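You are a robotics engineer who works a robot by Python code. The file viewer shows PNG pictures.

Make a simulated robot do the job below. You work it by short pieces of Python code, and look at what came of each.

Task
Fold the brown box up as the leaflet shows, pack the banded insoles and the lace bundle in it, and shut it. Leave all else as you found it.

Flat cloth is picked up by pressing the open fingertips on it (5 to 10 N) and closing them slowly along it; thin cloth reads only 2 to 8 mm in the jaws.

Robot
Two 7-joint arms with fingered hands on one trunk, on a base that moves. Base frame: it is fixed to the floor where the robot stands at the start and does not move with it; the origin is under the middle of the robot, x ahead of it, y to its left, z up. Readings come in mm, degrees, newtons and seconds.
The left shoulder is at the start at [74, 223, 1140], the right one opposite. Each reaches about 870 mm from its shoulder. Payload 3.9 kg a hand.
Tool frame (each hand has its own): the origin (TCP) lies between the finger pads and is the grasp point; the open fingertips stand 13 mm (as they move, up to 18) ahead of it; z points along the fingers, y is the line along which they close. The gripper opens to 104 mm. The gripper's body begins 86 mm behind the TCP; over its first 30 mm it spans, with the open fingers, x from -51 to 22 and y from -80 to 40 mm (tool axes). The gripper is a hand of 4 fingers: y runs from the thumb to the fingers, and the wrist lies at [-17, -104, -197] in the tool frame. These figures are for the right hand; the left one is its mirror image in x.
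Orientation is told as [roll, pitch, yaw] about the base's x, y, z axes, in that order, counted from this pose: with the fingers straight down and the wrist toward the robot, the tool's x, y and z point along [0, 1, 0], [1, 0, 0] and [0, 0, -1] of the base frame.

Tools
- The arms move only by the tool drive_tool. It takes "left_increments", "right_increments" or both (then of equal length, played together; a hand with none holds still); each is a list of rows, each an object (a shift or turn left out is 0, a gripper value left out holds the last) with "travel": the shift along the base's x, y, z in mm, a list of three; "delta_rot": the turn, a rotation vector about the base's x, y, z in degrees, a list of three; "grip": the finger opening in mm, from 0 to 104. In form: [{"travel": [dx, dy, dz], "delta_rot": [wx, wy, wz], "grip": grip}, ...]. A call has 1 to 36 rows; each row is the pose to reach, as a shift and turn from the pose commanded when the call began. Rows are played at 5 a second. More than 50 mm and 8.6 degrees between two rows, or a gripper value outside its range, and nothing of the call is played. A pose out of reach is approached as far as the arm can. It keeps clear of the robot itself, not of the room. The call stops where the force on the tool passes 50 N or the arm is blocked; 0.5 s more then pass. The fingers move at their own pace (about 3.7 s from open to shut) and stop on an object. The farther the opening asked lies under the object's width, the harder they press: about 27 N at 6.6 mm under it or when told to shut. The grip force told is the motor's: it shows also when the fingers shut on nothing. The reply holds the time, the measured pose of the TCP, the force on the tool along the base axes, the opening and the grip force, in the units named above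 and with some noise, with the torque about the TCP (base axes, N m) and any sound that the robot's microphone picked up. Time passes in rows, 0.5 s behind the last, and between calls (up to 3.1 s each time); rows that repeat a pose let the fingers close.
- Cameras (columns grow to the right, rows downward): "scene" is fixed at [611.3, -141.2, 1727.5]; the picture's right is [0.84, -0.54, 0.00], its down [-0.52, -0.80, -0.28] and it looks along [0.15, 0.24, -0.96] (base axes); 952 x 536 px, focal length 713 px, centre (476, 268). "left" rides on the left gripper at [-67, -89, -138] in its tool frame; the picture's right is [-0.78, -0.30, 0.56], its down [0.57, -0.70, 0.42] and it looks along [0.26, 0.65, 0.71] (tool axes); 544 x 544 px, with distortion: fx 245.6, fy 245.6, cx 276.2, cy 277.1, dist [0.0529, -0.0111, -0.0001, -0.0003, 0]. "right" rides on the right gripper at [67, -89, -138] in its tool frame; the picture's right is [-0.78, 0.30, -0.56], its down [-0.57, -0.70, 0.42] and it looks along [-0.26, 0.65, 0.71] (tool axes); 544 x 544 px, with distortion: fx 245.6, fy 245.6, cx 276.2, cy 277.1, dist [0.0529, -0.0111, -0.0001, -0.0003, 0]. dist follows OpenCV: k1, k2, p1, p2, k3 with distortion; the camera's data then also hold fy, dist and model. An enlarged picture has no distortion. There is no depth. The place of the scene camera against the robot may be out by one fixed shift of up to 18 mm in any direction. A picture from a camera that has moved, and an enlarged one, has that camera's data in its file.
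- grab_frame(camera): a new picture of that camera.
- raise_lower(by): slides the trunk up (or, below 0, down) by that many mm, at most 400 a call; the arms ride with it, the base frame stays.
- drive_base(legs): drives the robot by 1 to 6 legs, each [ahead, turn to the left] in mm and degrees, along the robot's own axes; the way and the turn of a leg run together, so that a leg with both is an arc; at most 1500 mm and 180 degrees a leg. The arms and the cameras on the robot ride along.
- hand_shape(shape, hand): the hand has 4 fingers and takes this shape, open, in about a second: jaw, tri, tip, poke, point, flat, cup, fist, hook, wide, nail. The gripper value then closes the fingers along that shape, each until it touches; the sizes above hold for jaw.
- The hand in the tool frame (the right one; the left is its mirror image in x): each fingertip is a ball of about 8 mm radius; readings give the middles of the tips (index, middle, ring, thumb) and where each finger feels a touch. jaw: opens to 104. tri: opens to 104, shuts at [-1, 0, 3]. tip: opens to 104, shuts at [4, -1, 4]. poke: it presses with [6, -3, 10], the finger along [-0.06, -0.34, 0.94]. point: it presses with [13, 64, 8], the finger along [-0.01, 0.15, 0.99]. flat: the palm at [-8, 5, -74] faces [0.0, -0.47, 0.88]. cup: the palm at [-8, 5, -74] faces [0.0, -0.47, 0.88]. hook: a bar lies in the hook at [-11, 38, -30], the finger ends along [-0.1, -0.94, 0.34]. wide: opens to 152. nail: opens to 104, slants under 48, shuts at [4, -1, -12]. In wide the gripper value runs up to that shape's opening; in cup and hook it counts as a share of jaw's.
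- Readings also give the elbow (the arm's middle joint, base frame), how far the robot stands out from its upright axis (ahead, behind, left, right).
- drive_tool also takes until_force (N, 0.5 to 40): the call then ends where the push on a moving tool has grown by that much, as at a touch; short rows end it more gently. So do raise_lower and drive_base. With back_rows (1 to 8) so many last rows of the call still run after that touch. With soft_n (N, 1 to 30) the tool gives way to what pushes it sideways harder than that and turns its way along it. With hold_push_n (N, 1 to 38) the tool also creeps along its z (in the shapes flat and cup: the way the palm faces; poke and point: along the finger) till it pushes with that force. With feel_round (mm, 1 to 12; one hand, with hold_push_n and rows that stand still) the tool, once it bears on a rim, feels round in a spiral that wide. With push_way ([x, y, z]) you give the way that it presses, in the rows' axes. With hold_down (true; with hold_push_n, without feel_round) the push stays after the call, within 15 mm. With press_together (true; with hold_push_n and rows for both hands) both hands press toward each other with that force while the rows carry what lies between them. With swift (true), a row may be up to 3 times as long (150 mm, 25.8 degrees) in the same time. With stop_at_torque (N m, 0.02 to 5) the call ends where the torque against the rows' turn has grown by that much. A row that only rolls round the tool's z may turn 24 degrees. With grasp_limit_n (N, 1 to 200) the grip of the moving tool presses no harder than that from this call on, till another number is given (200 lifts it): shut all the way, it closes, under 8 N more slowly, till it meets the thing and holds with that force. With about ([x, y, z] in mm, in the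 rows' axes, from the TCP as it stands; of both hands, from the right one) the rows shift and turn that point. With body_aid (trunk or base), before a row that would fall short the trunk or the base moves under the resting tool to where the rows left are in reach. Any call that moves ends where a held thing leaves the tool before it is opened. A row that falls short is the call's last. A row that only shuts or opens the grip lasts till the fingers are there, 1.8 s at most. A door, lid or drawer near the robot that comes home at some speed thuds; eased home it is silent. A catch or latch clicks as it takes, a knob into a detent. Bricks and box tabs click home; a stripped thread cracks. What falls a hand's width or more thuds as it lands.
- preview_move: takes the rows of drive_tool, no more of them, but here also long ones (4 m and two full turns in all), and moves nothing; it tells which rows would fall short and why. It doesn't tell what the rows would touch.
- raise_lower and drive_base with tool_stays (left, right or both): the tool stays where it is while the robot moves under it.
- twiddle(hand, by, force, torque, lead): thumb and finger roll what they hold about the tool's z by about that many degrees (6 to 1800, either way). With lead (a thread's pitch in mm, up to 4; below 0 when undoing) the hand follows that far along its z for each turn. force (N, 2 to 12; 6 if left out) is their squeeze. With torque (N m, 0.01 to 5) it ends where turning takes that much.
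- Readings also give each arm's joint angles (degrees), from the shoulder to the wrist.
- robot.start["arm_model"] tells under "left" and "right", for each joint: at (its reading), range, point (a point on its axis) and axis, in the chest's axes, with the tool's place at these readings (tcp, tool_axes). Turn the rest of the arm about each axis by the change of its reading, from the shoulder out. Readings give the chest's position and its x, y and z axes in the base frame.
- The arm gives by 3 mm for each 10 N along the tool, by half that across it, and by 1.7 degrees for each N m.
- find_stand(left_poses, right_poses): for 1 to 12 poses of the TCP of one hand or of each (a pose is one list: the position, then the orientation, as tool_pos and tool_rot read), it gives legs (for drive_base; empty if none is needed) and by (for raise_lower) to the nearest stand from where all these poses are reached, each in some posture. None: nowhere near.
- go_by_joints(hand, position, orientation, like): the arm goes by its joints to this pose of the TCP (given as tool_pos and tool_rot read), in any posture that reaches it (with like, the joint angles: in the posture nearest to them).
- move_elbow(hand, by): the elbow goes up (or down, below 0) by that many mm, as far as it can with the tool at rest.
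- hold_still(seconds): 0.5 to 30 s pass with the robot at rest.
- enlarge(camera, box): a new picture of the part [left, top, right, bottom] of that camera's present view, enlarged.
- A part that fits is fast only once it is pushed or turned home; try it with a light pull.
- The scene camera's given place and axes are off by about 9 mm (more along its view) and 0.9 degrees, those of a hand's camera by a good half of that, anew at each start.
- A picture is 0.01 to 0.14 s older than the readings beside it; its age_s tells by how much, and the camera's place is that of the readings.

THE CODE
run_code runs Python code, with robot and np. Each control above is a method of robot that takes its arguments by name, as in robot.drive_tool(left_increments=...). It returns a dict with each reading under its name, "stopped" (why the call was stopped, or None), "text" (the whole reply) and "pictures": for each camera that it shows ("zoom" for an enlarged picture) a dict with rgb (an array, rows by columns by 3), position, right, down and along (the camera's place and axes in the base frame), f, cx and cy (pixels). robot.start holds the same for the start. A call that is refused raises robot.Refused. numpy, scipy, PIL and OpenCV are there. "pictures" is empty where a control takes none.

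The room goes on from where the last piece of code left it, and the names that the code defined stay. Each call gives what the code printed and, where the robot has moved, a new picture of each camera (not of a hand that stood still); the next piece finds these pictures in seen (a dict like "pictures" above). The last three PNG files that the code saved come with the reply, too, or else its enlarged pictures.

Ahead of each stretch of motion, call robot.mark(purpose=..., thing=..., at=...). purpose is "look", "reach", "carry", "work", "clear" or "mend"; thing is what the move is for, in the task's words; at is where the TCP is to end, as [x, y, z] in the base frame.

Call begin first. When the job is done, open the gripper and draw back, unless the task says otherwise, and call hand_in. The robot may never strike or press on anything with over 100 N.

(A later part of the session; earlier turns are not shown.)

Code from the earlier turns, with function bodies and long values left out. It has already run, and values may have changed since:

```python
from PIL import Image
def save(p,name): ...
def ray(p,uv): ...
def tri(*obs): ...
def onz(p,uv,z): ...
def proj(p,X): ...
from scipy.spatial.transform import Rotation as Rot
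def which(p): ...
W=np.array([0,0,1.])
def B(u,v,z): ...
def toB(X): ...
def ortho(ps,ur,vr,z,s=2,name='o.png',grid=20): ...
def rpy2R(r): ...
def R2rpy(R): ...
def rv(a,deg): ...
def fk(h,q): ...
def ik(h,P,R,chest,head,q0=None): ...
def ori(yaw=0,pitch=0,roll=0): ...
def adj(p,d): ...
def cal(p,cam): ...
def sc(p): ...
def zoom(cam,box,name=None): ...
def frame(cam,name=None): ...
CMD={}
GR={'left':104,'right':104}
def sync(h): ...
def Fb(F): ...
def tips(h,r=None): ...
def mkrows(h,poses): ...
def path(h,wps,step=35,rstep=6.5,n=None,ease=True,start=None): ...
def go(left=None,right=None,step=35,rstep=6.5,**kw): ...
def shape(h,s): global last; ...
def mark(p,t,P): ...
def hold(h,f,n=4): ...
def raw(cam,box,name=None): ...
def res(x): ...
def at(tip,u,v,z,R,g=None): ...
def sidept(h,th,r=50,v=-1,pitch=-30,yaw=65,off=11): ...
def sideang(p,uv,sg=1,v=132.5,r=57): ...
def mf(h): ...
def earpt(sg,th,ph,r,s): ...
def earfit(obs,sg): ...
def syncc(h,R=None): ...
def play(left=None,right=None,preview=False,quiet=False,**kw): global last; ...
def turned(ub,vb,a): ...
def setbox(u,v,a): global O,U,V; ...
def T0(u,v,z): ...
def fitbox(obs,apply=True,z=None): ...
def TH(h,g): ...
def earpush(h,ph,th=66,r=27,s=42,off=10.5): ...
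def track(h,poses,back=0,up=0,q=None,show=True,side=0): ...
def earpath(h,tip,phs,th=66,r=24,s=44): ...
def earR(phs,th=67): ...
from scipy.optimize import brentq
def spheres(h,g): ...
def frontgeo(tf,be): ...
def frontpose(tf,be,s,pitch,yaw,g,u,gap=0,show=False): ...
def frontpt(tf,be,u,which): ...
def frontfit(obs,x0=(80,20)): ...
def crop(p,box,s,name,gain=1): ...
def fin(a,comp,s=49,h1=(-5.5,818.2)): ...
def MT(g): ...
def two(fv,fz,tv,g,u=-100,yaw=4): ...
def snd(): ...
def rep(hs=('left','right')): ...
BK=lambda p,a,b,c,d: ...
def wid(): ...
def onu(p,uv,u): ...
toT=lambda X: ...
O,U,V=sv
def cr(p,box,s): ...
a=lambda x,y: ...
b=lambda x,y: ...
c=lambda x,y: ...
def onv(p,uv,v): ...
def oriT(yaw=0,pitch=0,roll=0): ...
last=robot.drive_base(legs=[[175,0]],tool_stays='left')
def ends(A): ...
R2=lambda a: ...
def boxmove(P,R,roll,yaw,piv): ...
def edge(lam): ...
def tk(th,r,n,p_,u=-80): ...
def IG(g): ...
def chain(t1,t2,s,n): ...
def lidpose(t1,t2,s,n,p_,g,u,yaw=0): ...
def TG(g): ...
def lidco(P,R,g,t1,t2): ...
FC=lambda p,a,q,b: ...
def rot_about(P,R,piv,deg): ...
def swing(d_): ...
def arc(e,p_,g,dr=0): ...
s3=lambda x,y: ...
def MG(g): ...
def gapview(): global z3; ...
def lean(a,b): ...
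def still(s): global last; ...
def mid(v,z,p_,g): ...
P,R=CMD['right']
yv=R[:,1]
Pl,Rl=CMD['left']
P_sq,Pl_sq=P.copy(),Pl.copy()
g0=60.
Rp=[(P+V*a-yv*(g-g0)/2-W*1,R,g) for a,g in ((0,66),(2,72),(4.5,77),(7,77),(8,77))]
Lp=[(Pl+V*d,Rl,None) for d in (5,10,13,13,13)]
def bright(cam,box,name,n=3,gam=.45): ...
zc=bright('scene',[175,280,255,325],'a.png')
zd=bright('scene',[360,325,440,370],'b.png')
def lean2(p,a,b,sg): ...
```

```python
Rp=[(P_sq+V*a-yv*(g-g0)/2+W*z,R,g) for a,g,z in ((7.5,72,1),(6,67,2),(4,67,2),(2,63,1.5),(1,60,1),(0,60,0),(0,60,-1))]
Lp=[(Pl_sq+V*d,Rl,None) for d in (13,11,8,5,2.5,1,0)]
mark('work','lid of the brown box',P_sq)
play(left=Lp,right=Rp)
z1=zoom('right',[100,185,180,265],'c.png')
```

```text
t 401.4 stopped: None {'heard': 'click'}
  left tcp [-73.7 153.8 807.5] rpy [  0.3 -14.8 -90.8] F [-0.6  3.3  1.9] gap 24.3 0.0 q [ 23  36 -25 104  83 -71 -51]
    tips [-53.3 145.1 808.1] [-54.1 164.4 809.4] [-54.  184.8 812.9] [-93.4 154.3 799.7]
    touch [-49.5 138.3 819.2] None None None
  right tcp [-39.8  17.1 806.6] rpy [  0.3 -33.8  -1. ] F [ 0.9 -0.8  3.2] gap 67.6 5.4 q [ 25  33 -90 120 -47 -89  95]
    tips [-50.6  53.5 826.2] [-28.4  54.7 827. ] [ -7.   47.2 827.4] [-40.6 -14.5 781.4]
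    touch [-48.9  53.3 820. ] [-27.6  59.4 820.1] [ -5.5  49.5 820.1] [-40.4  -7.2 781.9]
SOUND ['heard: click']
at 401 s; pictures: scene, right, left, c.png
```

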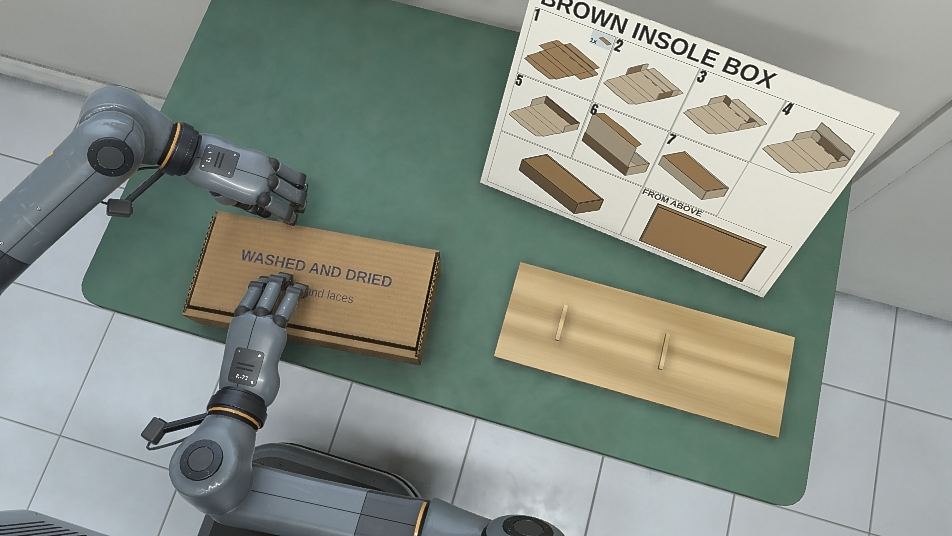

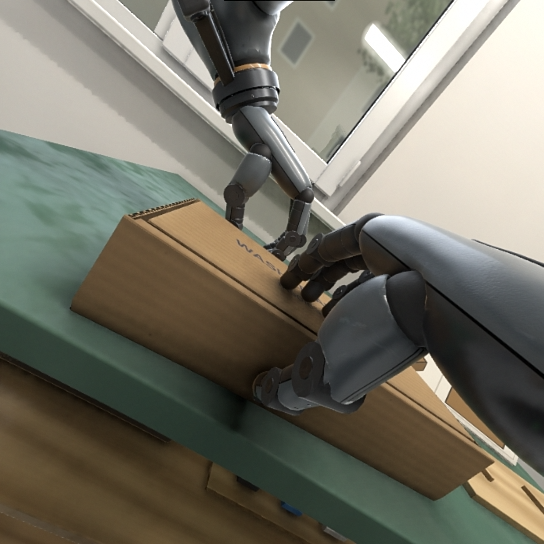

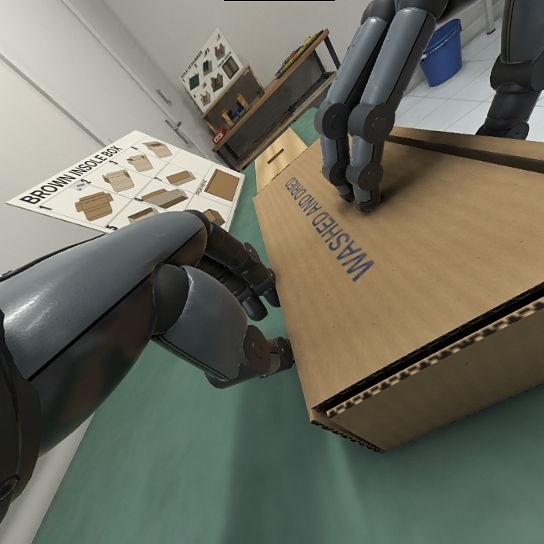

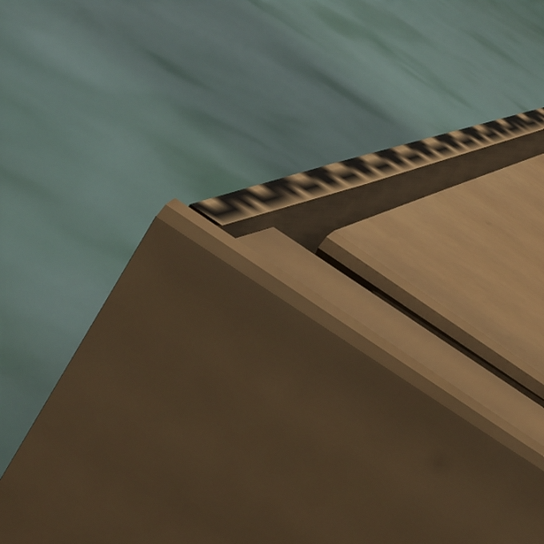

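```python
P,R=CMD['right'];Pl,Rl=CMD['left']
play(left=[(Pl-V*d,Rl,None) for d in (2,4,6,8,9)],right=[(P-W*d+V*d*.3,R,None) for d in (1.5,3,4.5,6,7)])
z3=zoom('left',[280,350,400,470],'b.png')
still(20);rep();zb=zoom('scene',[160,190,460,380],'a.png');z3=zoom('left',[280,350,400,470],'c.png')
```

```text
t 402.9 stopped: None {}
  left tcp [-75.4 148.9 808.4] rpy [  0.5 -14.7 -89.9] F [-1.6 17.9 -0.4] gap 25.3 0.0 q [ 22  37 -24 106  83 -70 -49]
    tips [-57.4 141.  809.2] [-56.  159.9 810.3] [-56.2 180.3 813.8] [-95.1 149.1 800.7]
    touch [-52.2 134.6 819. ] None None None
  right tcp [-40.1  16.9 807.1] rpy [  0.3 -34.5  -0.9] F [  1.5 -12.7  16.6] gap 66.8 4.6 q [ 25  33 -90 119 -47 -89  95]
    tips [-49.7  52.  826.5] [-28.4  53.5 829.2] [ -7.4  46.8 828.2] [-38.9 -14.5 781.9]
    touch [-50.7  53.3 821.1] [-26.9  58.7 821.3] [ -2.8  51.4 821.5] [-40.   -8.8 781.4]
422.9 {'right_ft_force': [1.18, -11.89, 17.0], 'right_mean force': [1.71, -12.67, 16.6]} None
t 422.9 stopped: None {'left_mean force': [9.23, 13.84, -0.59], 'right_mean force': [-7.67, -10.23, 16.6]}
  left tcp [-76.6 149.1 809. ] rpy [  0.5 -14.8 -90. ] F [-3.4 15.2 -0.8] gap 24.8 0.0 q [ 22  37 -24 106  83 -70 -49]
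    tips [-56.  140.4 810.8] [-57.1 160.1 810.9] [-57.4 180.5 814.5] [-96.2 149.3 801.2]
    touch [-52.9 134.9 819.4] None None None
  right tcp [-40.2  16.7 807.2] rpy [  0.5 -34.5  -1.1] F [  1.2 -11.9  17. ] gap 66.5 4.8 q [ 25  33 -90 119 -47 -89  95]
    tips [-49.3  51.7 826.1] [-28.4  53.2 829.3] [ -7.4  46.5 828.3] [-39.1 -14.7 782. ]
    touch [-51.   51.7 820.8] [-26.9  58.5 821.2] [ -3.6  52.2 821.4] [-40.   -8.8 781.7]
at 423 s; pictures: scene, left, b.png, a.png, c.png
```

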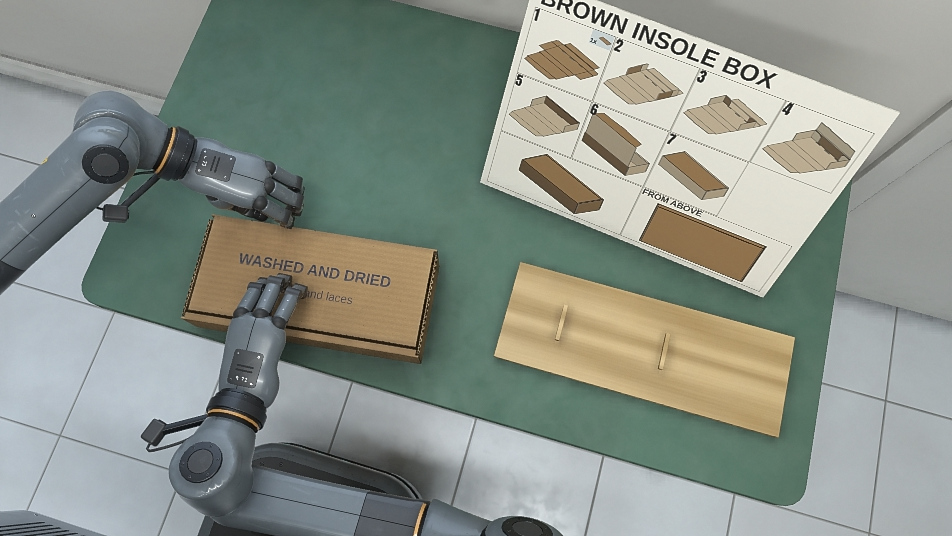

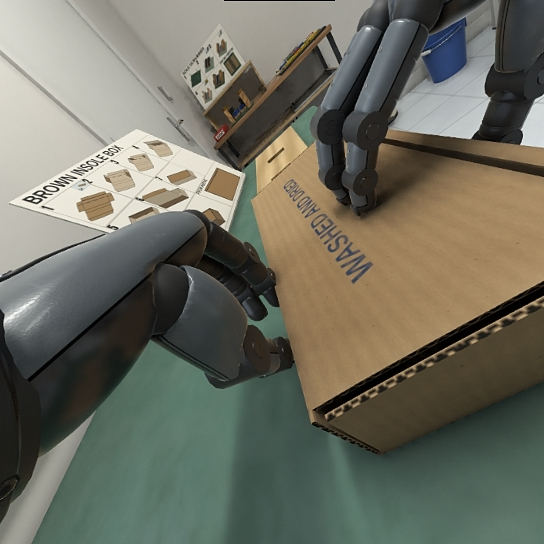

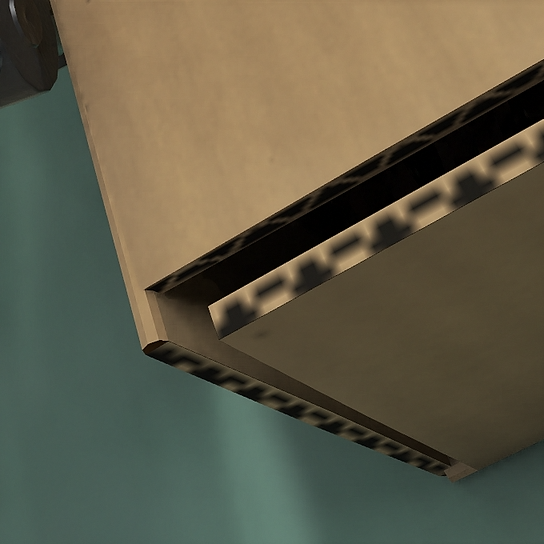

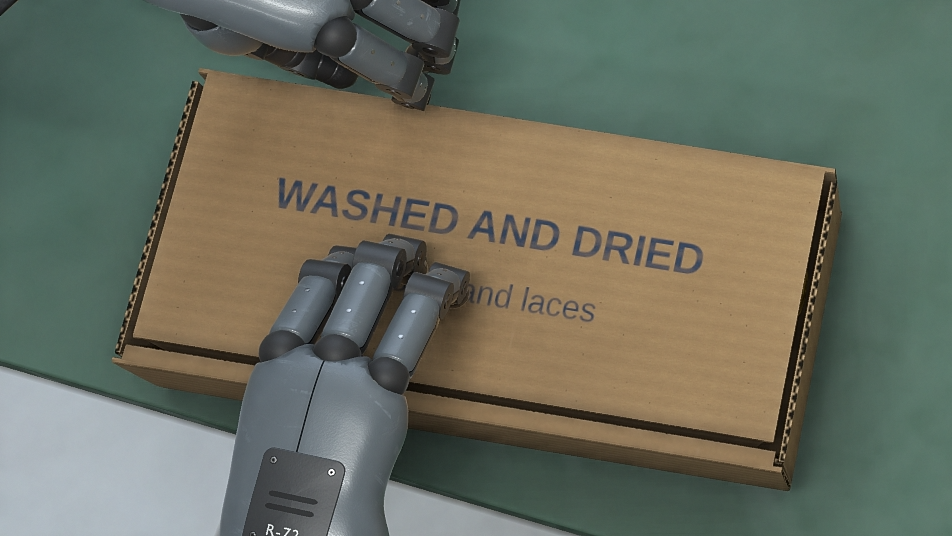

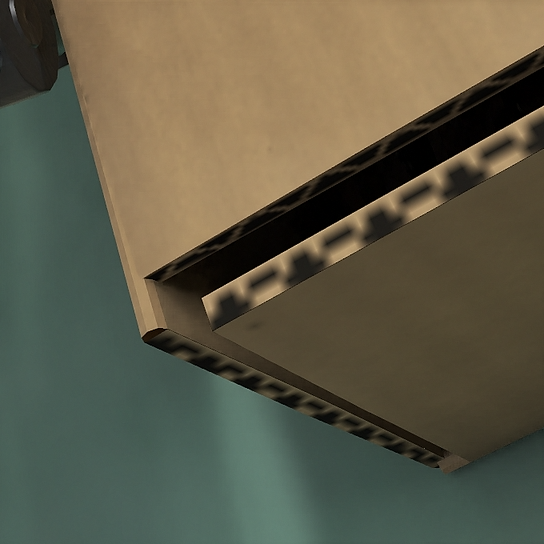

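```python
def syncf(h):
    r=robot.preview_move(**{h+'_increments':[{'travel':[0,0,0]}]})
    t=np.array(r[h+' fingertips at the last pose, as now bent (base frame)'],float);f=np.array(last[h+'_fingertips'],float)
    Rr,_=Rot.align_vectors(t-t.mean(0),f-f.mean(0));R_=Rr.as_matrix();CMD[h]=(t.mean(0)-R_@f.mean(0),R_)
print(toB(CMD['right'][0]),R2rpy(CMD['right'][1]));syncf('right');print(toB(CMD['right'][0]),R2rpy(CMD['right'][1]))
P,R=CMD['right'];Tt=np.array(last['right_fingertips'][3]);Mt=np.array(last['right_fingertips'][0]);print('thumb cmd',toB(P+R@Tt),'index cmd',toB(P+R@Mt))
tc=toB(P+R@Tt);tgt=B(tc[0],tc[1]+1.5,781)
ang=brentq(lambda a_:toB(tgt+rv(U,a_)@R@(Mt-Tt))[2]-833,.1,20);print(ang)
Rn=rv(U,ang)@R;Pn=tgt-Rn@Tt
go(right=[(Pn,Rn,None)],step=2,rstep=1.2,preview=True)
go(right=[(Pn,Rn,None)],step=2,rstep=1.2)
zb=zoom('scene',[160,190,460,380],'a.png');z3=zoom('left',[280,350,400,470],'c.png')
```

```text
[-39.4  20.1 798.7] [  0.  -31.   44.9]
[-39.9  20.4 797.9] [  0.4 -33.3  44.2]
thumb cmd [-38.9 -11.5 773.4] index cmd [-48.8  55.9 816.1]
8.330482526000962
preview: ['every row is in reach']
t 425.1 stopped: stopped in row 8 (right hand): the held thing left the tool; the commanded pose is now the measured one {}
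  left tcp [-75.2 148.3 810.2] rpy [  0.5 -15.  -90. ] F [-0.1  4.1  0.2] gap 26.1 0.1 q [ 22  37 -24 106  83 -71 -49]
    tips [-52.7 139.2 811. ] [-55.7 159.2 812.2] [-56.  179.6 815.7] [-94.8 148.5 802.4]
    touch [-49.8 133.3 822.5] None None None
  right tcp [-39.7  13.8 809.7] rpy [  0.6 -40.2  -0.9] F [ 0.9 -4.5 -1. ] gap 66.1 4.9 q [ 25  33 -92 117 -54 -90  99]
    tips [-49.6  44.8 829.7] [-28.3  48.4 833.7] [ -5.9  40.8 832.2] [-39.3 -15.7 780.9]
    touch None None None [-40.3  -9.9 780.7]
at 425 s; pictures: scene, right, a.png, c.png
```

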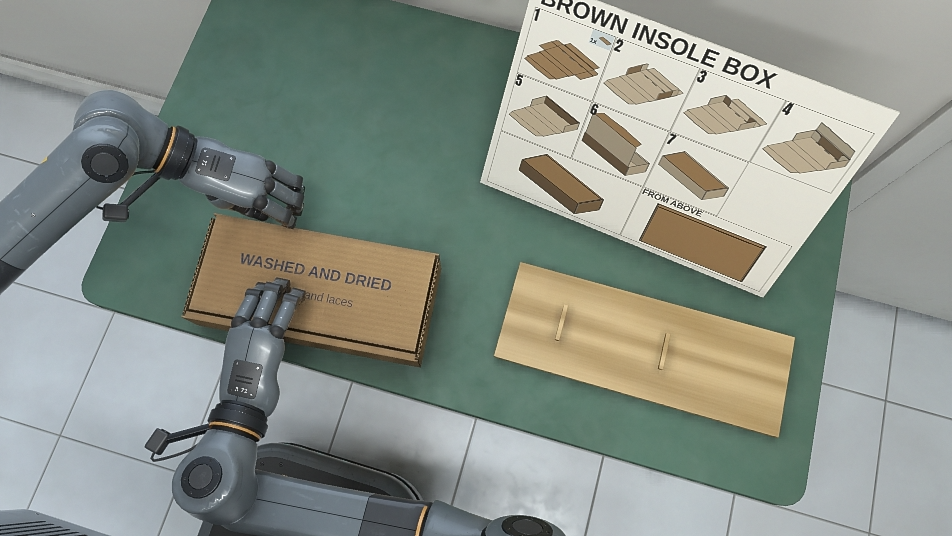

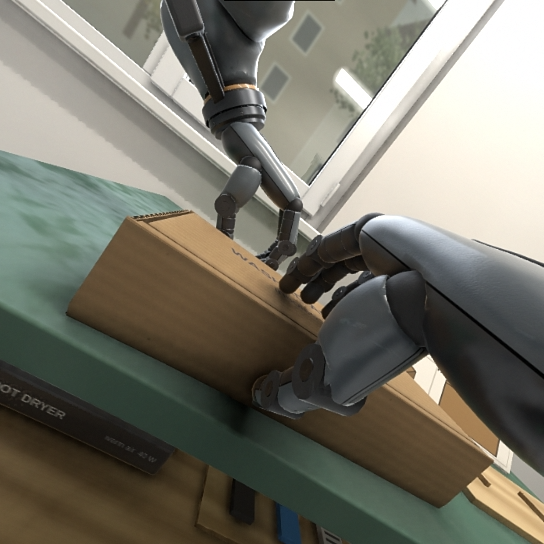

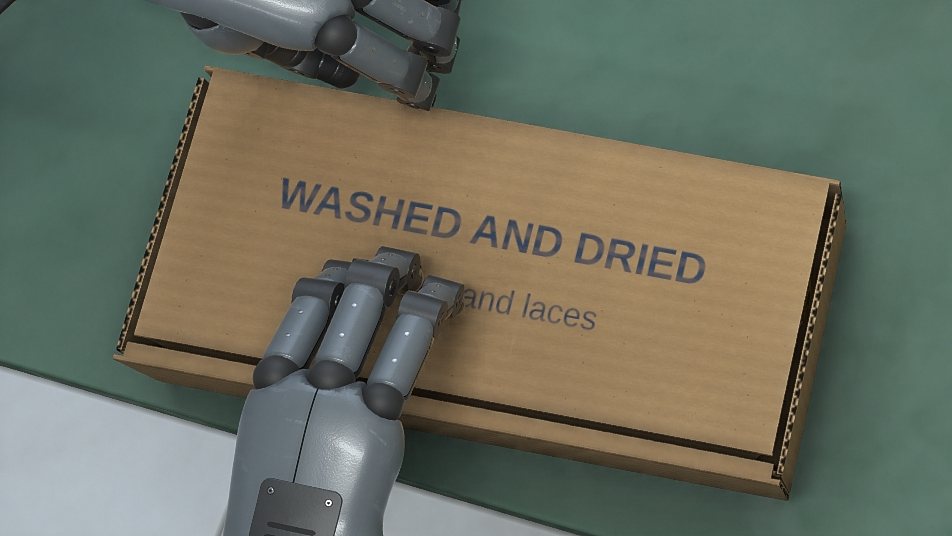

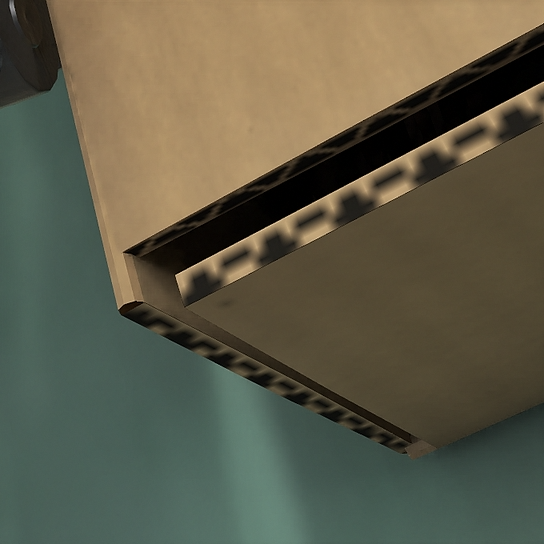

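```python
sync('right');P,R=CMD['right'];yv=R[:,1];GR['right']=66
syncf('left');Pl,Rl=CMD['left']
mark('clear','brown box',P)
play(left=[(Pl+V*d,Rl,None) for d in (1.5,3,4.5,6,8,11,15,18)],right=[(P,R,None)]*4+[(P-V*1.5,R,72),(P-V*3,R,78),(P-V*3,R,78),(P-V*3,R,78)] if False else [(P,R,66)]*4+[(P-V*1.5,R,72),(P-V*3,R,78),(P-V*3,R,78),(P-V*3,R,78)])
ims=[]
def snap(): ims.append(np.vstack([np.asarray(zoom('right',[110,190,170,250])['rgb'])[100:400],np.asarray(zoom('left',[484,250,544,310])['rgb'])[100:500]]).astype(np.uint8))
snap();still(3);snap();still(10);snap()
Image.fromarray(np.hstack(ims)).save('a.png');rep(('right',))
```

```text
t 427.2 stopped: None {}
  left tcp [-76.9 164.3 808.2] rpy [  0.5 -15.  -90.2] F [-0.3  1.3 -1.3] gap 25.1 0.0 q [ 25  36 -24 101  84 -71 -51]
    tips [-57.4 156.6 809.2] [-57.4 175.1 810.2] [-57.6 195.5 813.7] [-96.5 164.5 800.4]
  right tcp [-41.   12.2 811.3] rpy [  0.7 -40.6  -0.9] F [-0.6 -0.4 -0.5] gap 77.9 0.1 q [ 25  34 -92 117 -55 -90  99]
    tips [-52.3  50.1 838.9] [-29.3  50.  839.1] [ -6.7  47.4 841.9] [-41.5 -22.1 778.2]
430.2 {'right_ft_force': [-0.78, -0.21, -0.2], 'right_mean force': [-0.08, -0.05, -0.03]} None
440.2 {'right_ft_force': [-0.35, 0.07, -0.8], 'right_mean force': [-0.04, 0.04, 0.03]} None
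t 440.2 stopped: None {'left_mean force': [0.0, 0.03, 0.0], 'right_mean force': [0.0, 0.06, 0.03]}
  right tcp [-41.   12.2 811.3] rpy [  0.7 -40.6  -0.9] F [-0.4  0.1 -0.8] gap 77.9 0.0 q [ 25  33 -92 117 -55 -90  99]
    tips [-52.3  50.1 838.9] [-29.3  50.  839.1] [ -6.7  47.4 841.9] [-41.5 -22.1 778.2]
at 440 s; pictures: scene, right, left, a.png
```

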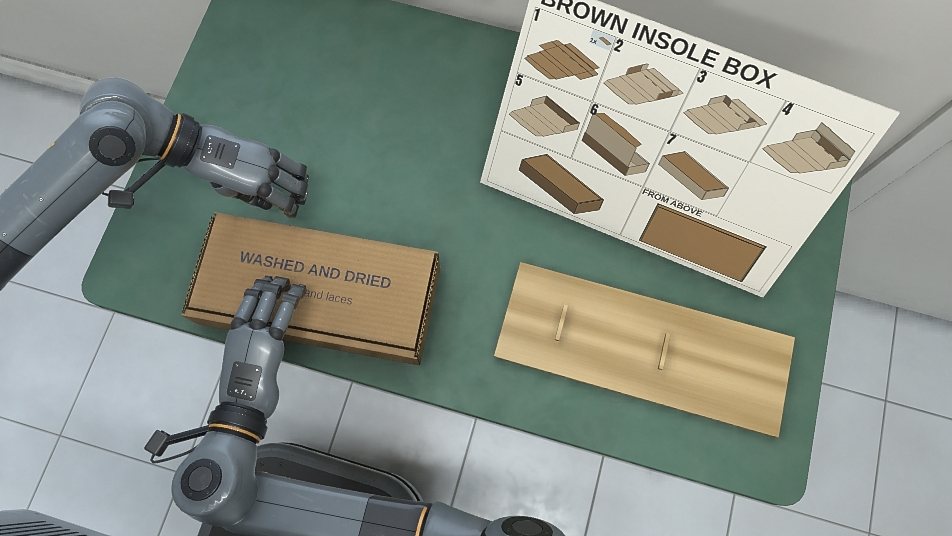

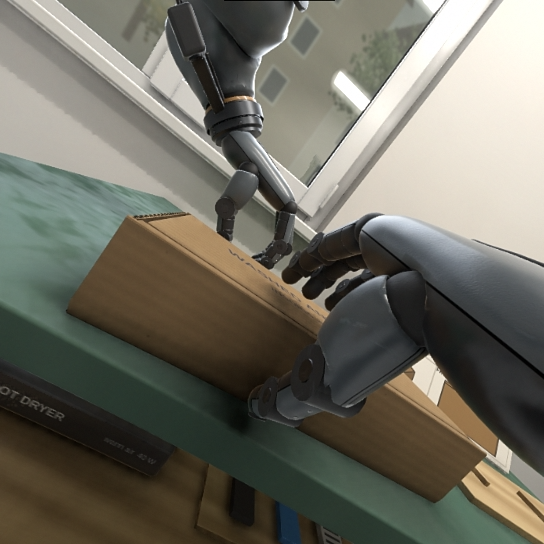

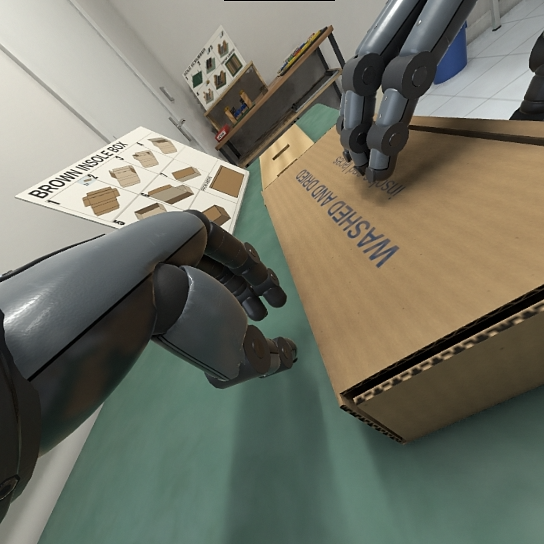

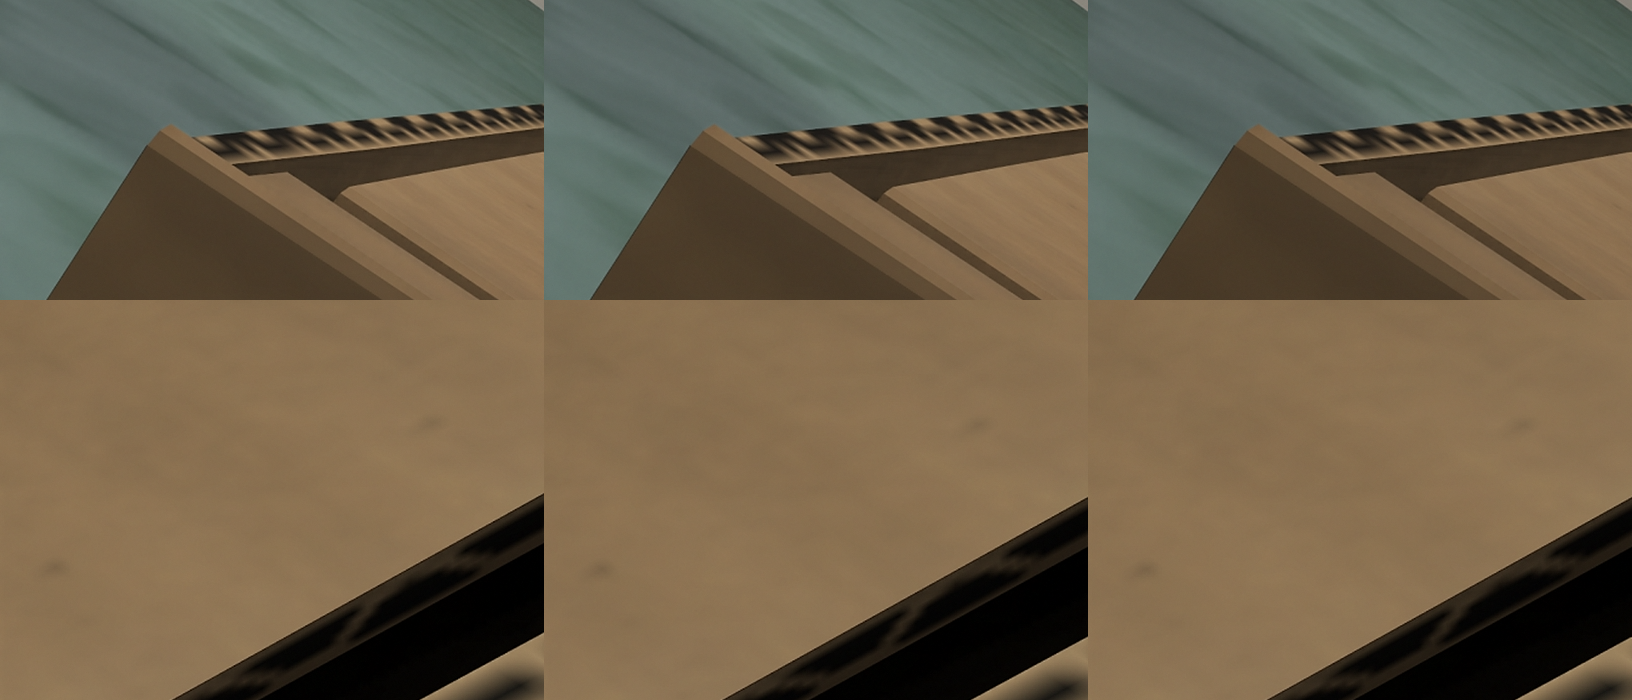

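```python
sync('right');sync('left');P,R=CMD['right'];Pl,Rl=CMD['left']
wr=[(P-V*12+W*30,R,86),(B(10,-35,915),ori(3,-38),104)]
wl=[(Pl+V*12+W*32,Rl,36),(B(-270,150,905),ori(-80,-18),104)]
go(left=wl,right=wr,preview=True)
r=robot.preview_move(left_increments=mkrows('left',path('left',wl)),right_increments=mkrows('right',path('right',wr,n=len(path('left',wl)))))
if 'every row is in reach' in r['text']:
    mark('clear','brown box',wr[-1][0]);go(left=wl,right=wr)
    zb=zoom('scene',[160,190,460,380],'a.png')
```

```text
preview: ["right hand would fall short: row 8, 9, 10, 11, 12, 13 (row 8: the arm would meet the robot's body; short by 13.0 mm and 1.0 degrees; the last pose is in reach with the trunk moved by 100.0 mm; with body_aid the robot looks for a place from which the rows are in reach)"]
at 440 s; pictures: scene
```

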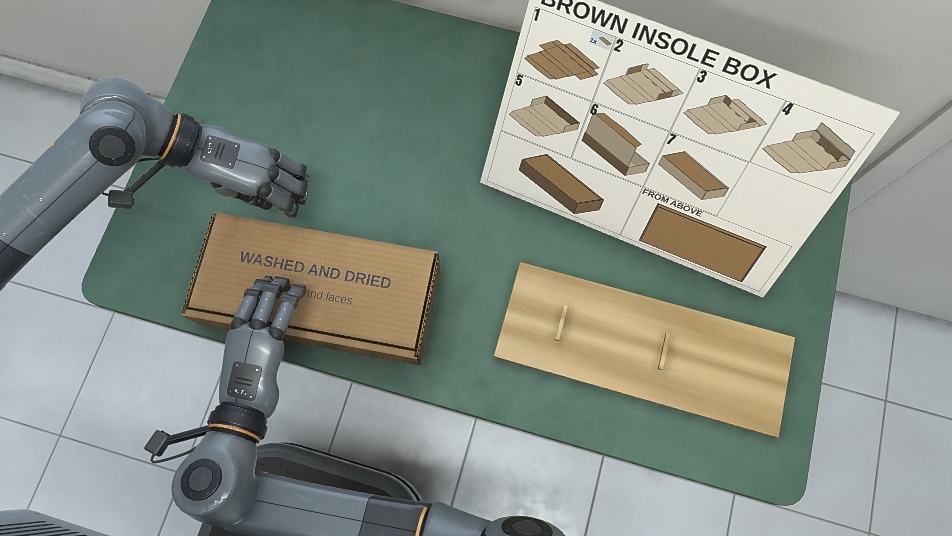

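```python
wr=[(P-V*16+W*35,R,104)]
wl=[(Pl+V*12+W*25,Rl,36),(B(-240,175,860),ori(-85,-18),104)]
go(left=wl,right=wr,preview=True)
mark('clear','brown box',wr[-1][0]+W*130);go(left=wl,right=wr)
last=robot.raise_lower(by=130);rep()
zb=zoom('scene',[160,190,460,380],'a.png')
```

```text
preview: ['every row is in reach']
t 443.4 stopped: None {}
  left tcp [-237.9  175.9  860.4] rpy [ -0.2 -18.2 -85.3] F [-0.3  0.7 -1.1] gap 103.8 0.1 q [ 17  48  -4 100 100 -82 -60]
    tips [-179.5  169.2  876.3] [-181.3  191.8  874.4] [-183.8  215.4  878.7] [-294.2  171.5  841.1]
  right tcp [-39.8  -2.8 847.3] rpy [  0.7 -40.7  -1. ] F [ 0.1 -0.8 -0.4] gap 101.3 0.0 q [ 26  34 -93 123 -55 -94  94]
    tips [-49.9  43.8 883.3] [-27.3  45.4 883.1] [ -4.3  42.7 885.9] [-40.3 -47.3 807.3]
t 445.5 stopped: None {}
  left tcp [-239.4  176.   989.8] rpy [ -0.2 -18.2 -85.2] F [-1.5  0.2 -0.6] gap 103.8 0.1 q [ 17  48  -4 100 100 -82 -60]
    tips [-181.   169.4 1005.7] [-182.8  192.  1003.8] [-185.4  215.6 1008.1] [-295.7  171.5  970.5]
  right tcp [-39.9  -3.2 974.8] rpy [  0.7 -40.7  -0.9] F [-0.2 -0.1  0.4] gap 101.4 0.1 q [ 25  34 -93 123 -55 -94  94]
    tips [ -50.    43.4 1010.8] [ -27.4   45.1 1010.6] [  -4.4   42.4 1013.4] [-40.3 -47.7 934.8]
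at 445 s; pictures: scene, right, left, a.png
```

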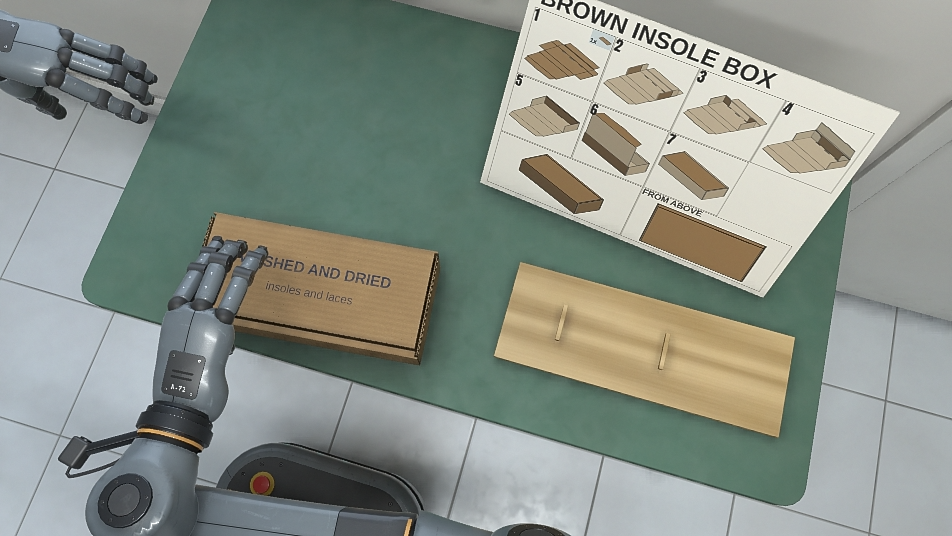

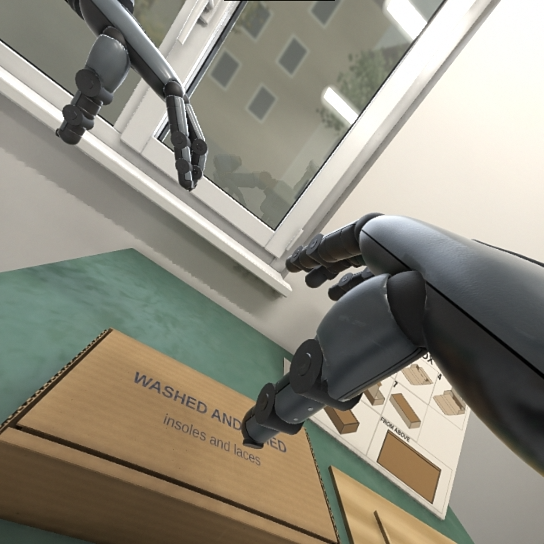

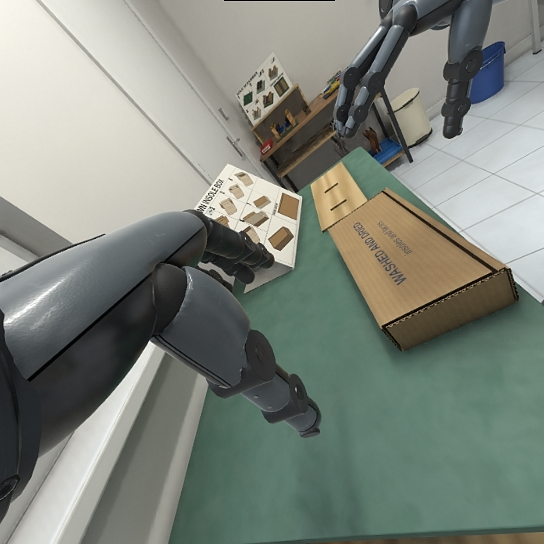

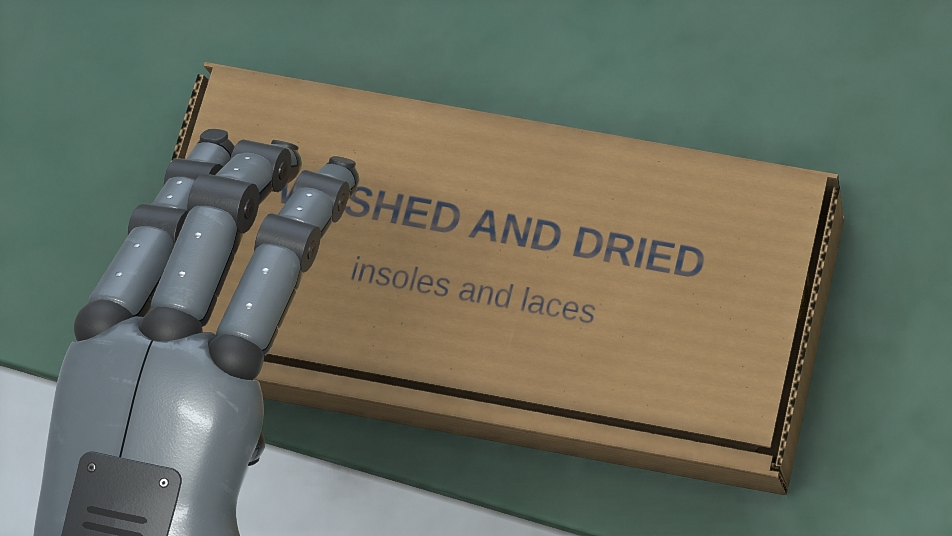

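```python
a_=zoom('left',[365,220,535,390]);still(15);b_=zoom('left',[365,220,535,390])
Image.fromarray(np.hstack([np.asarray(a_['rgb']),np.asarray(b_['rgb'])]).astype(np.uint8)).save('a.png')
zb=zoom('scene',[160,190,460,380],'b.png')
```

```text
460.5 {'right_ft_force': [0.07, -0.5, 0.0], 'right_mean force': [0.0, 0.04, -0.02]} None
at 460 s; pictures: scene, a.png, b.png
```

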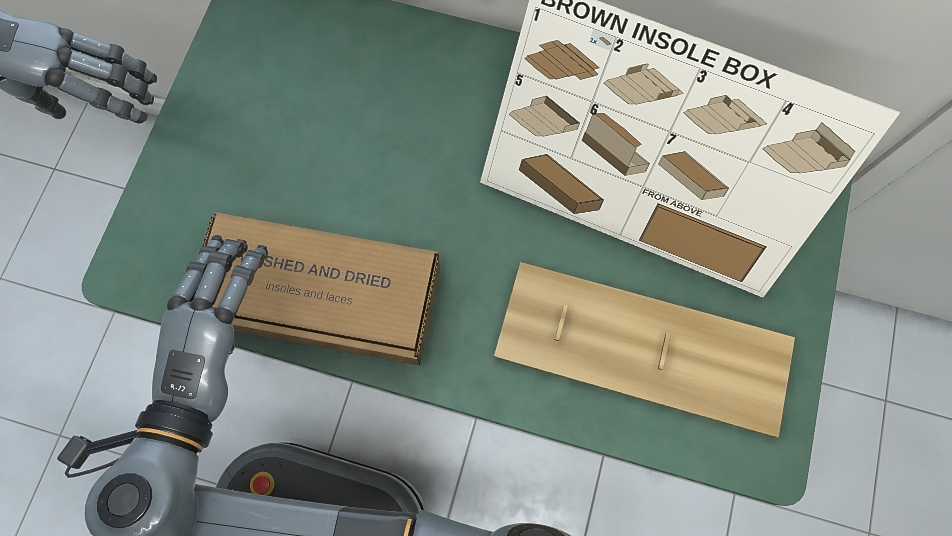

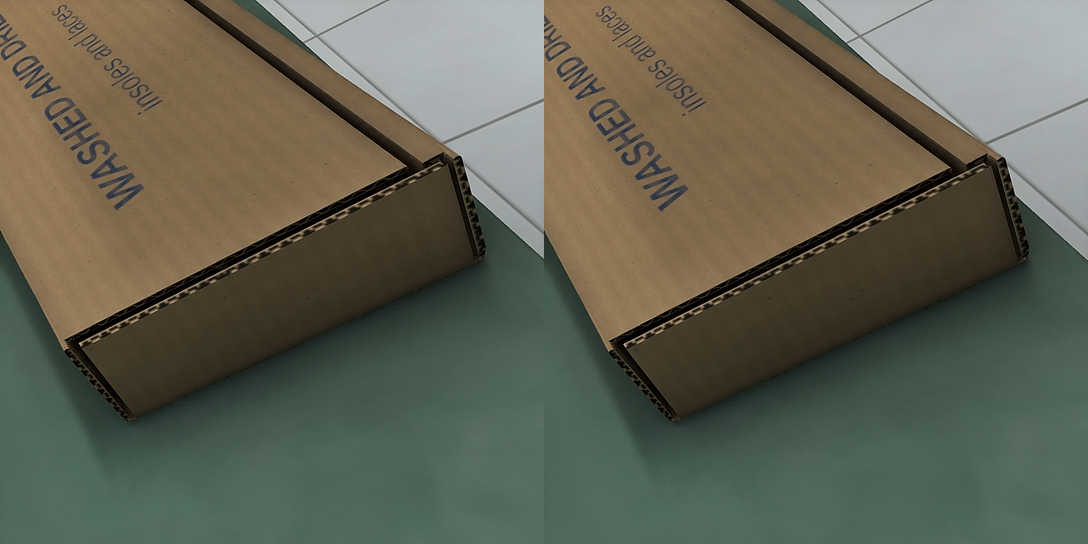

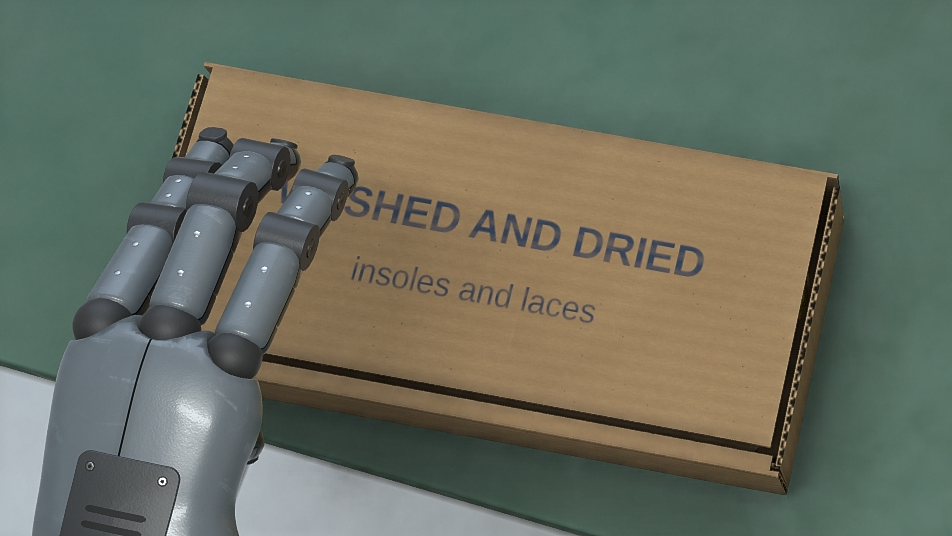

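Request:
hand_in()

```text
Handed in.
```

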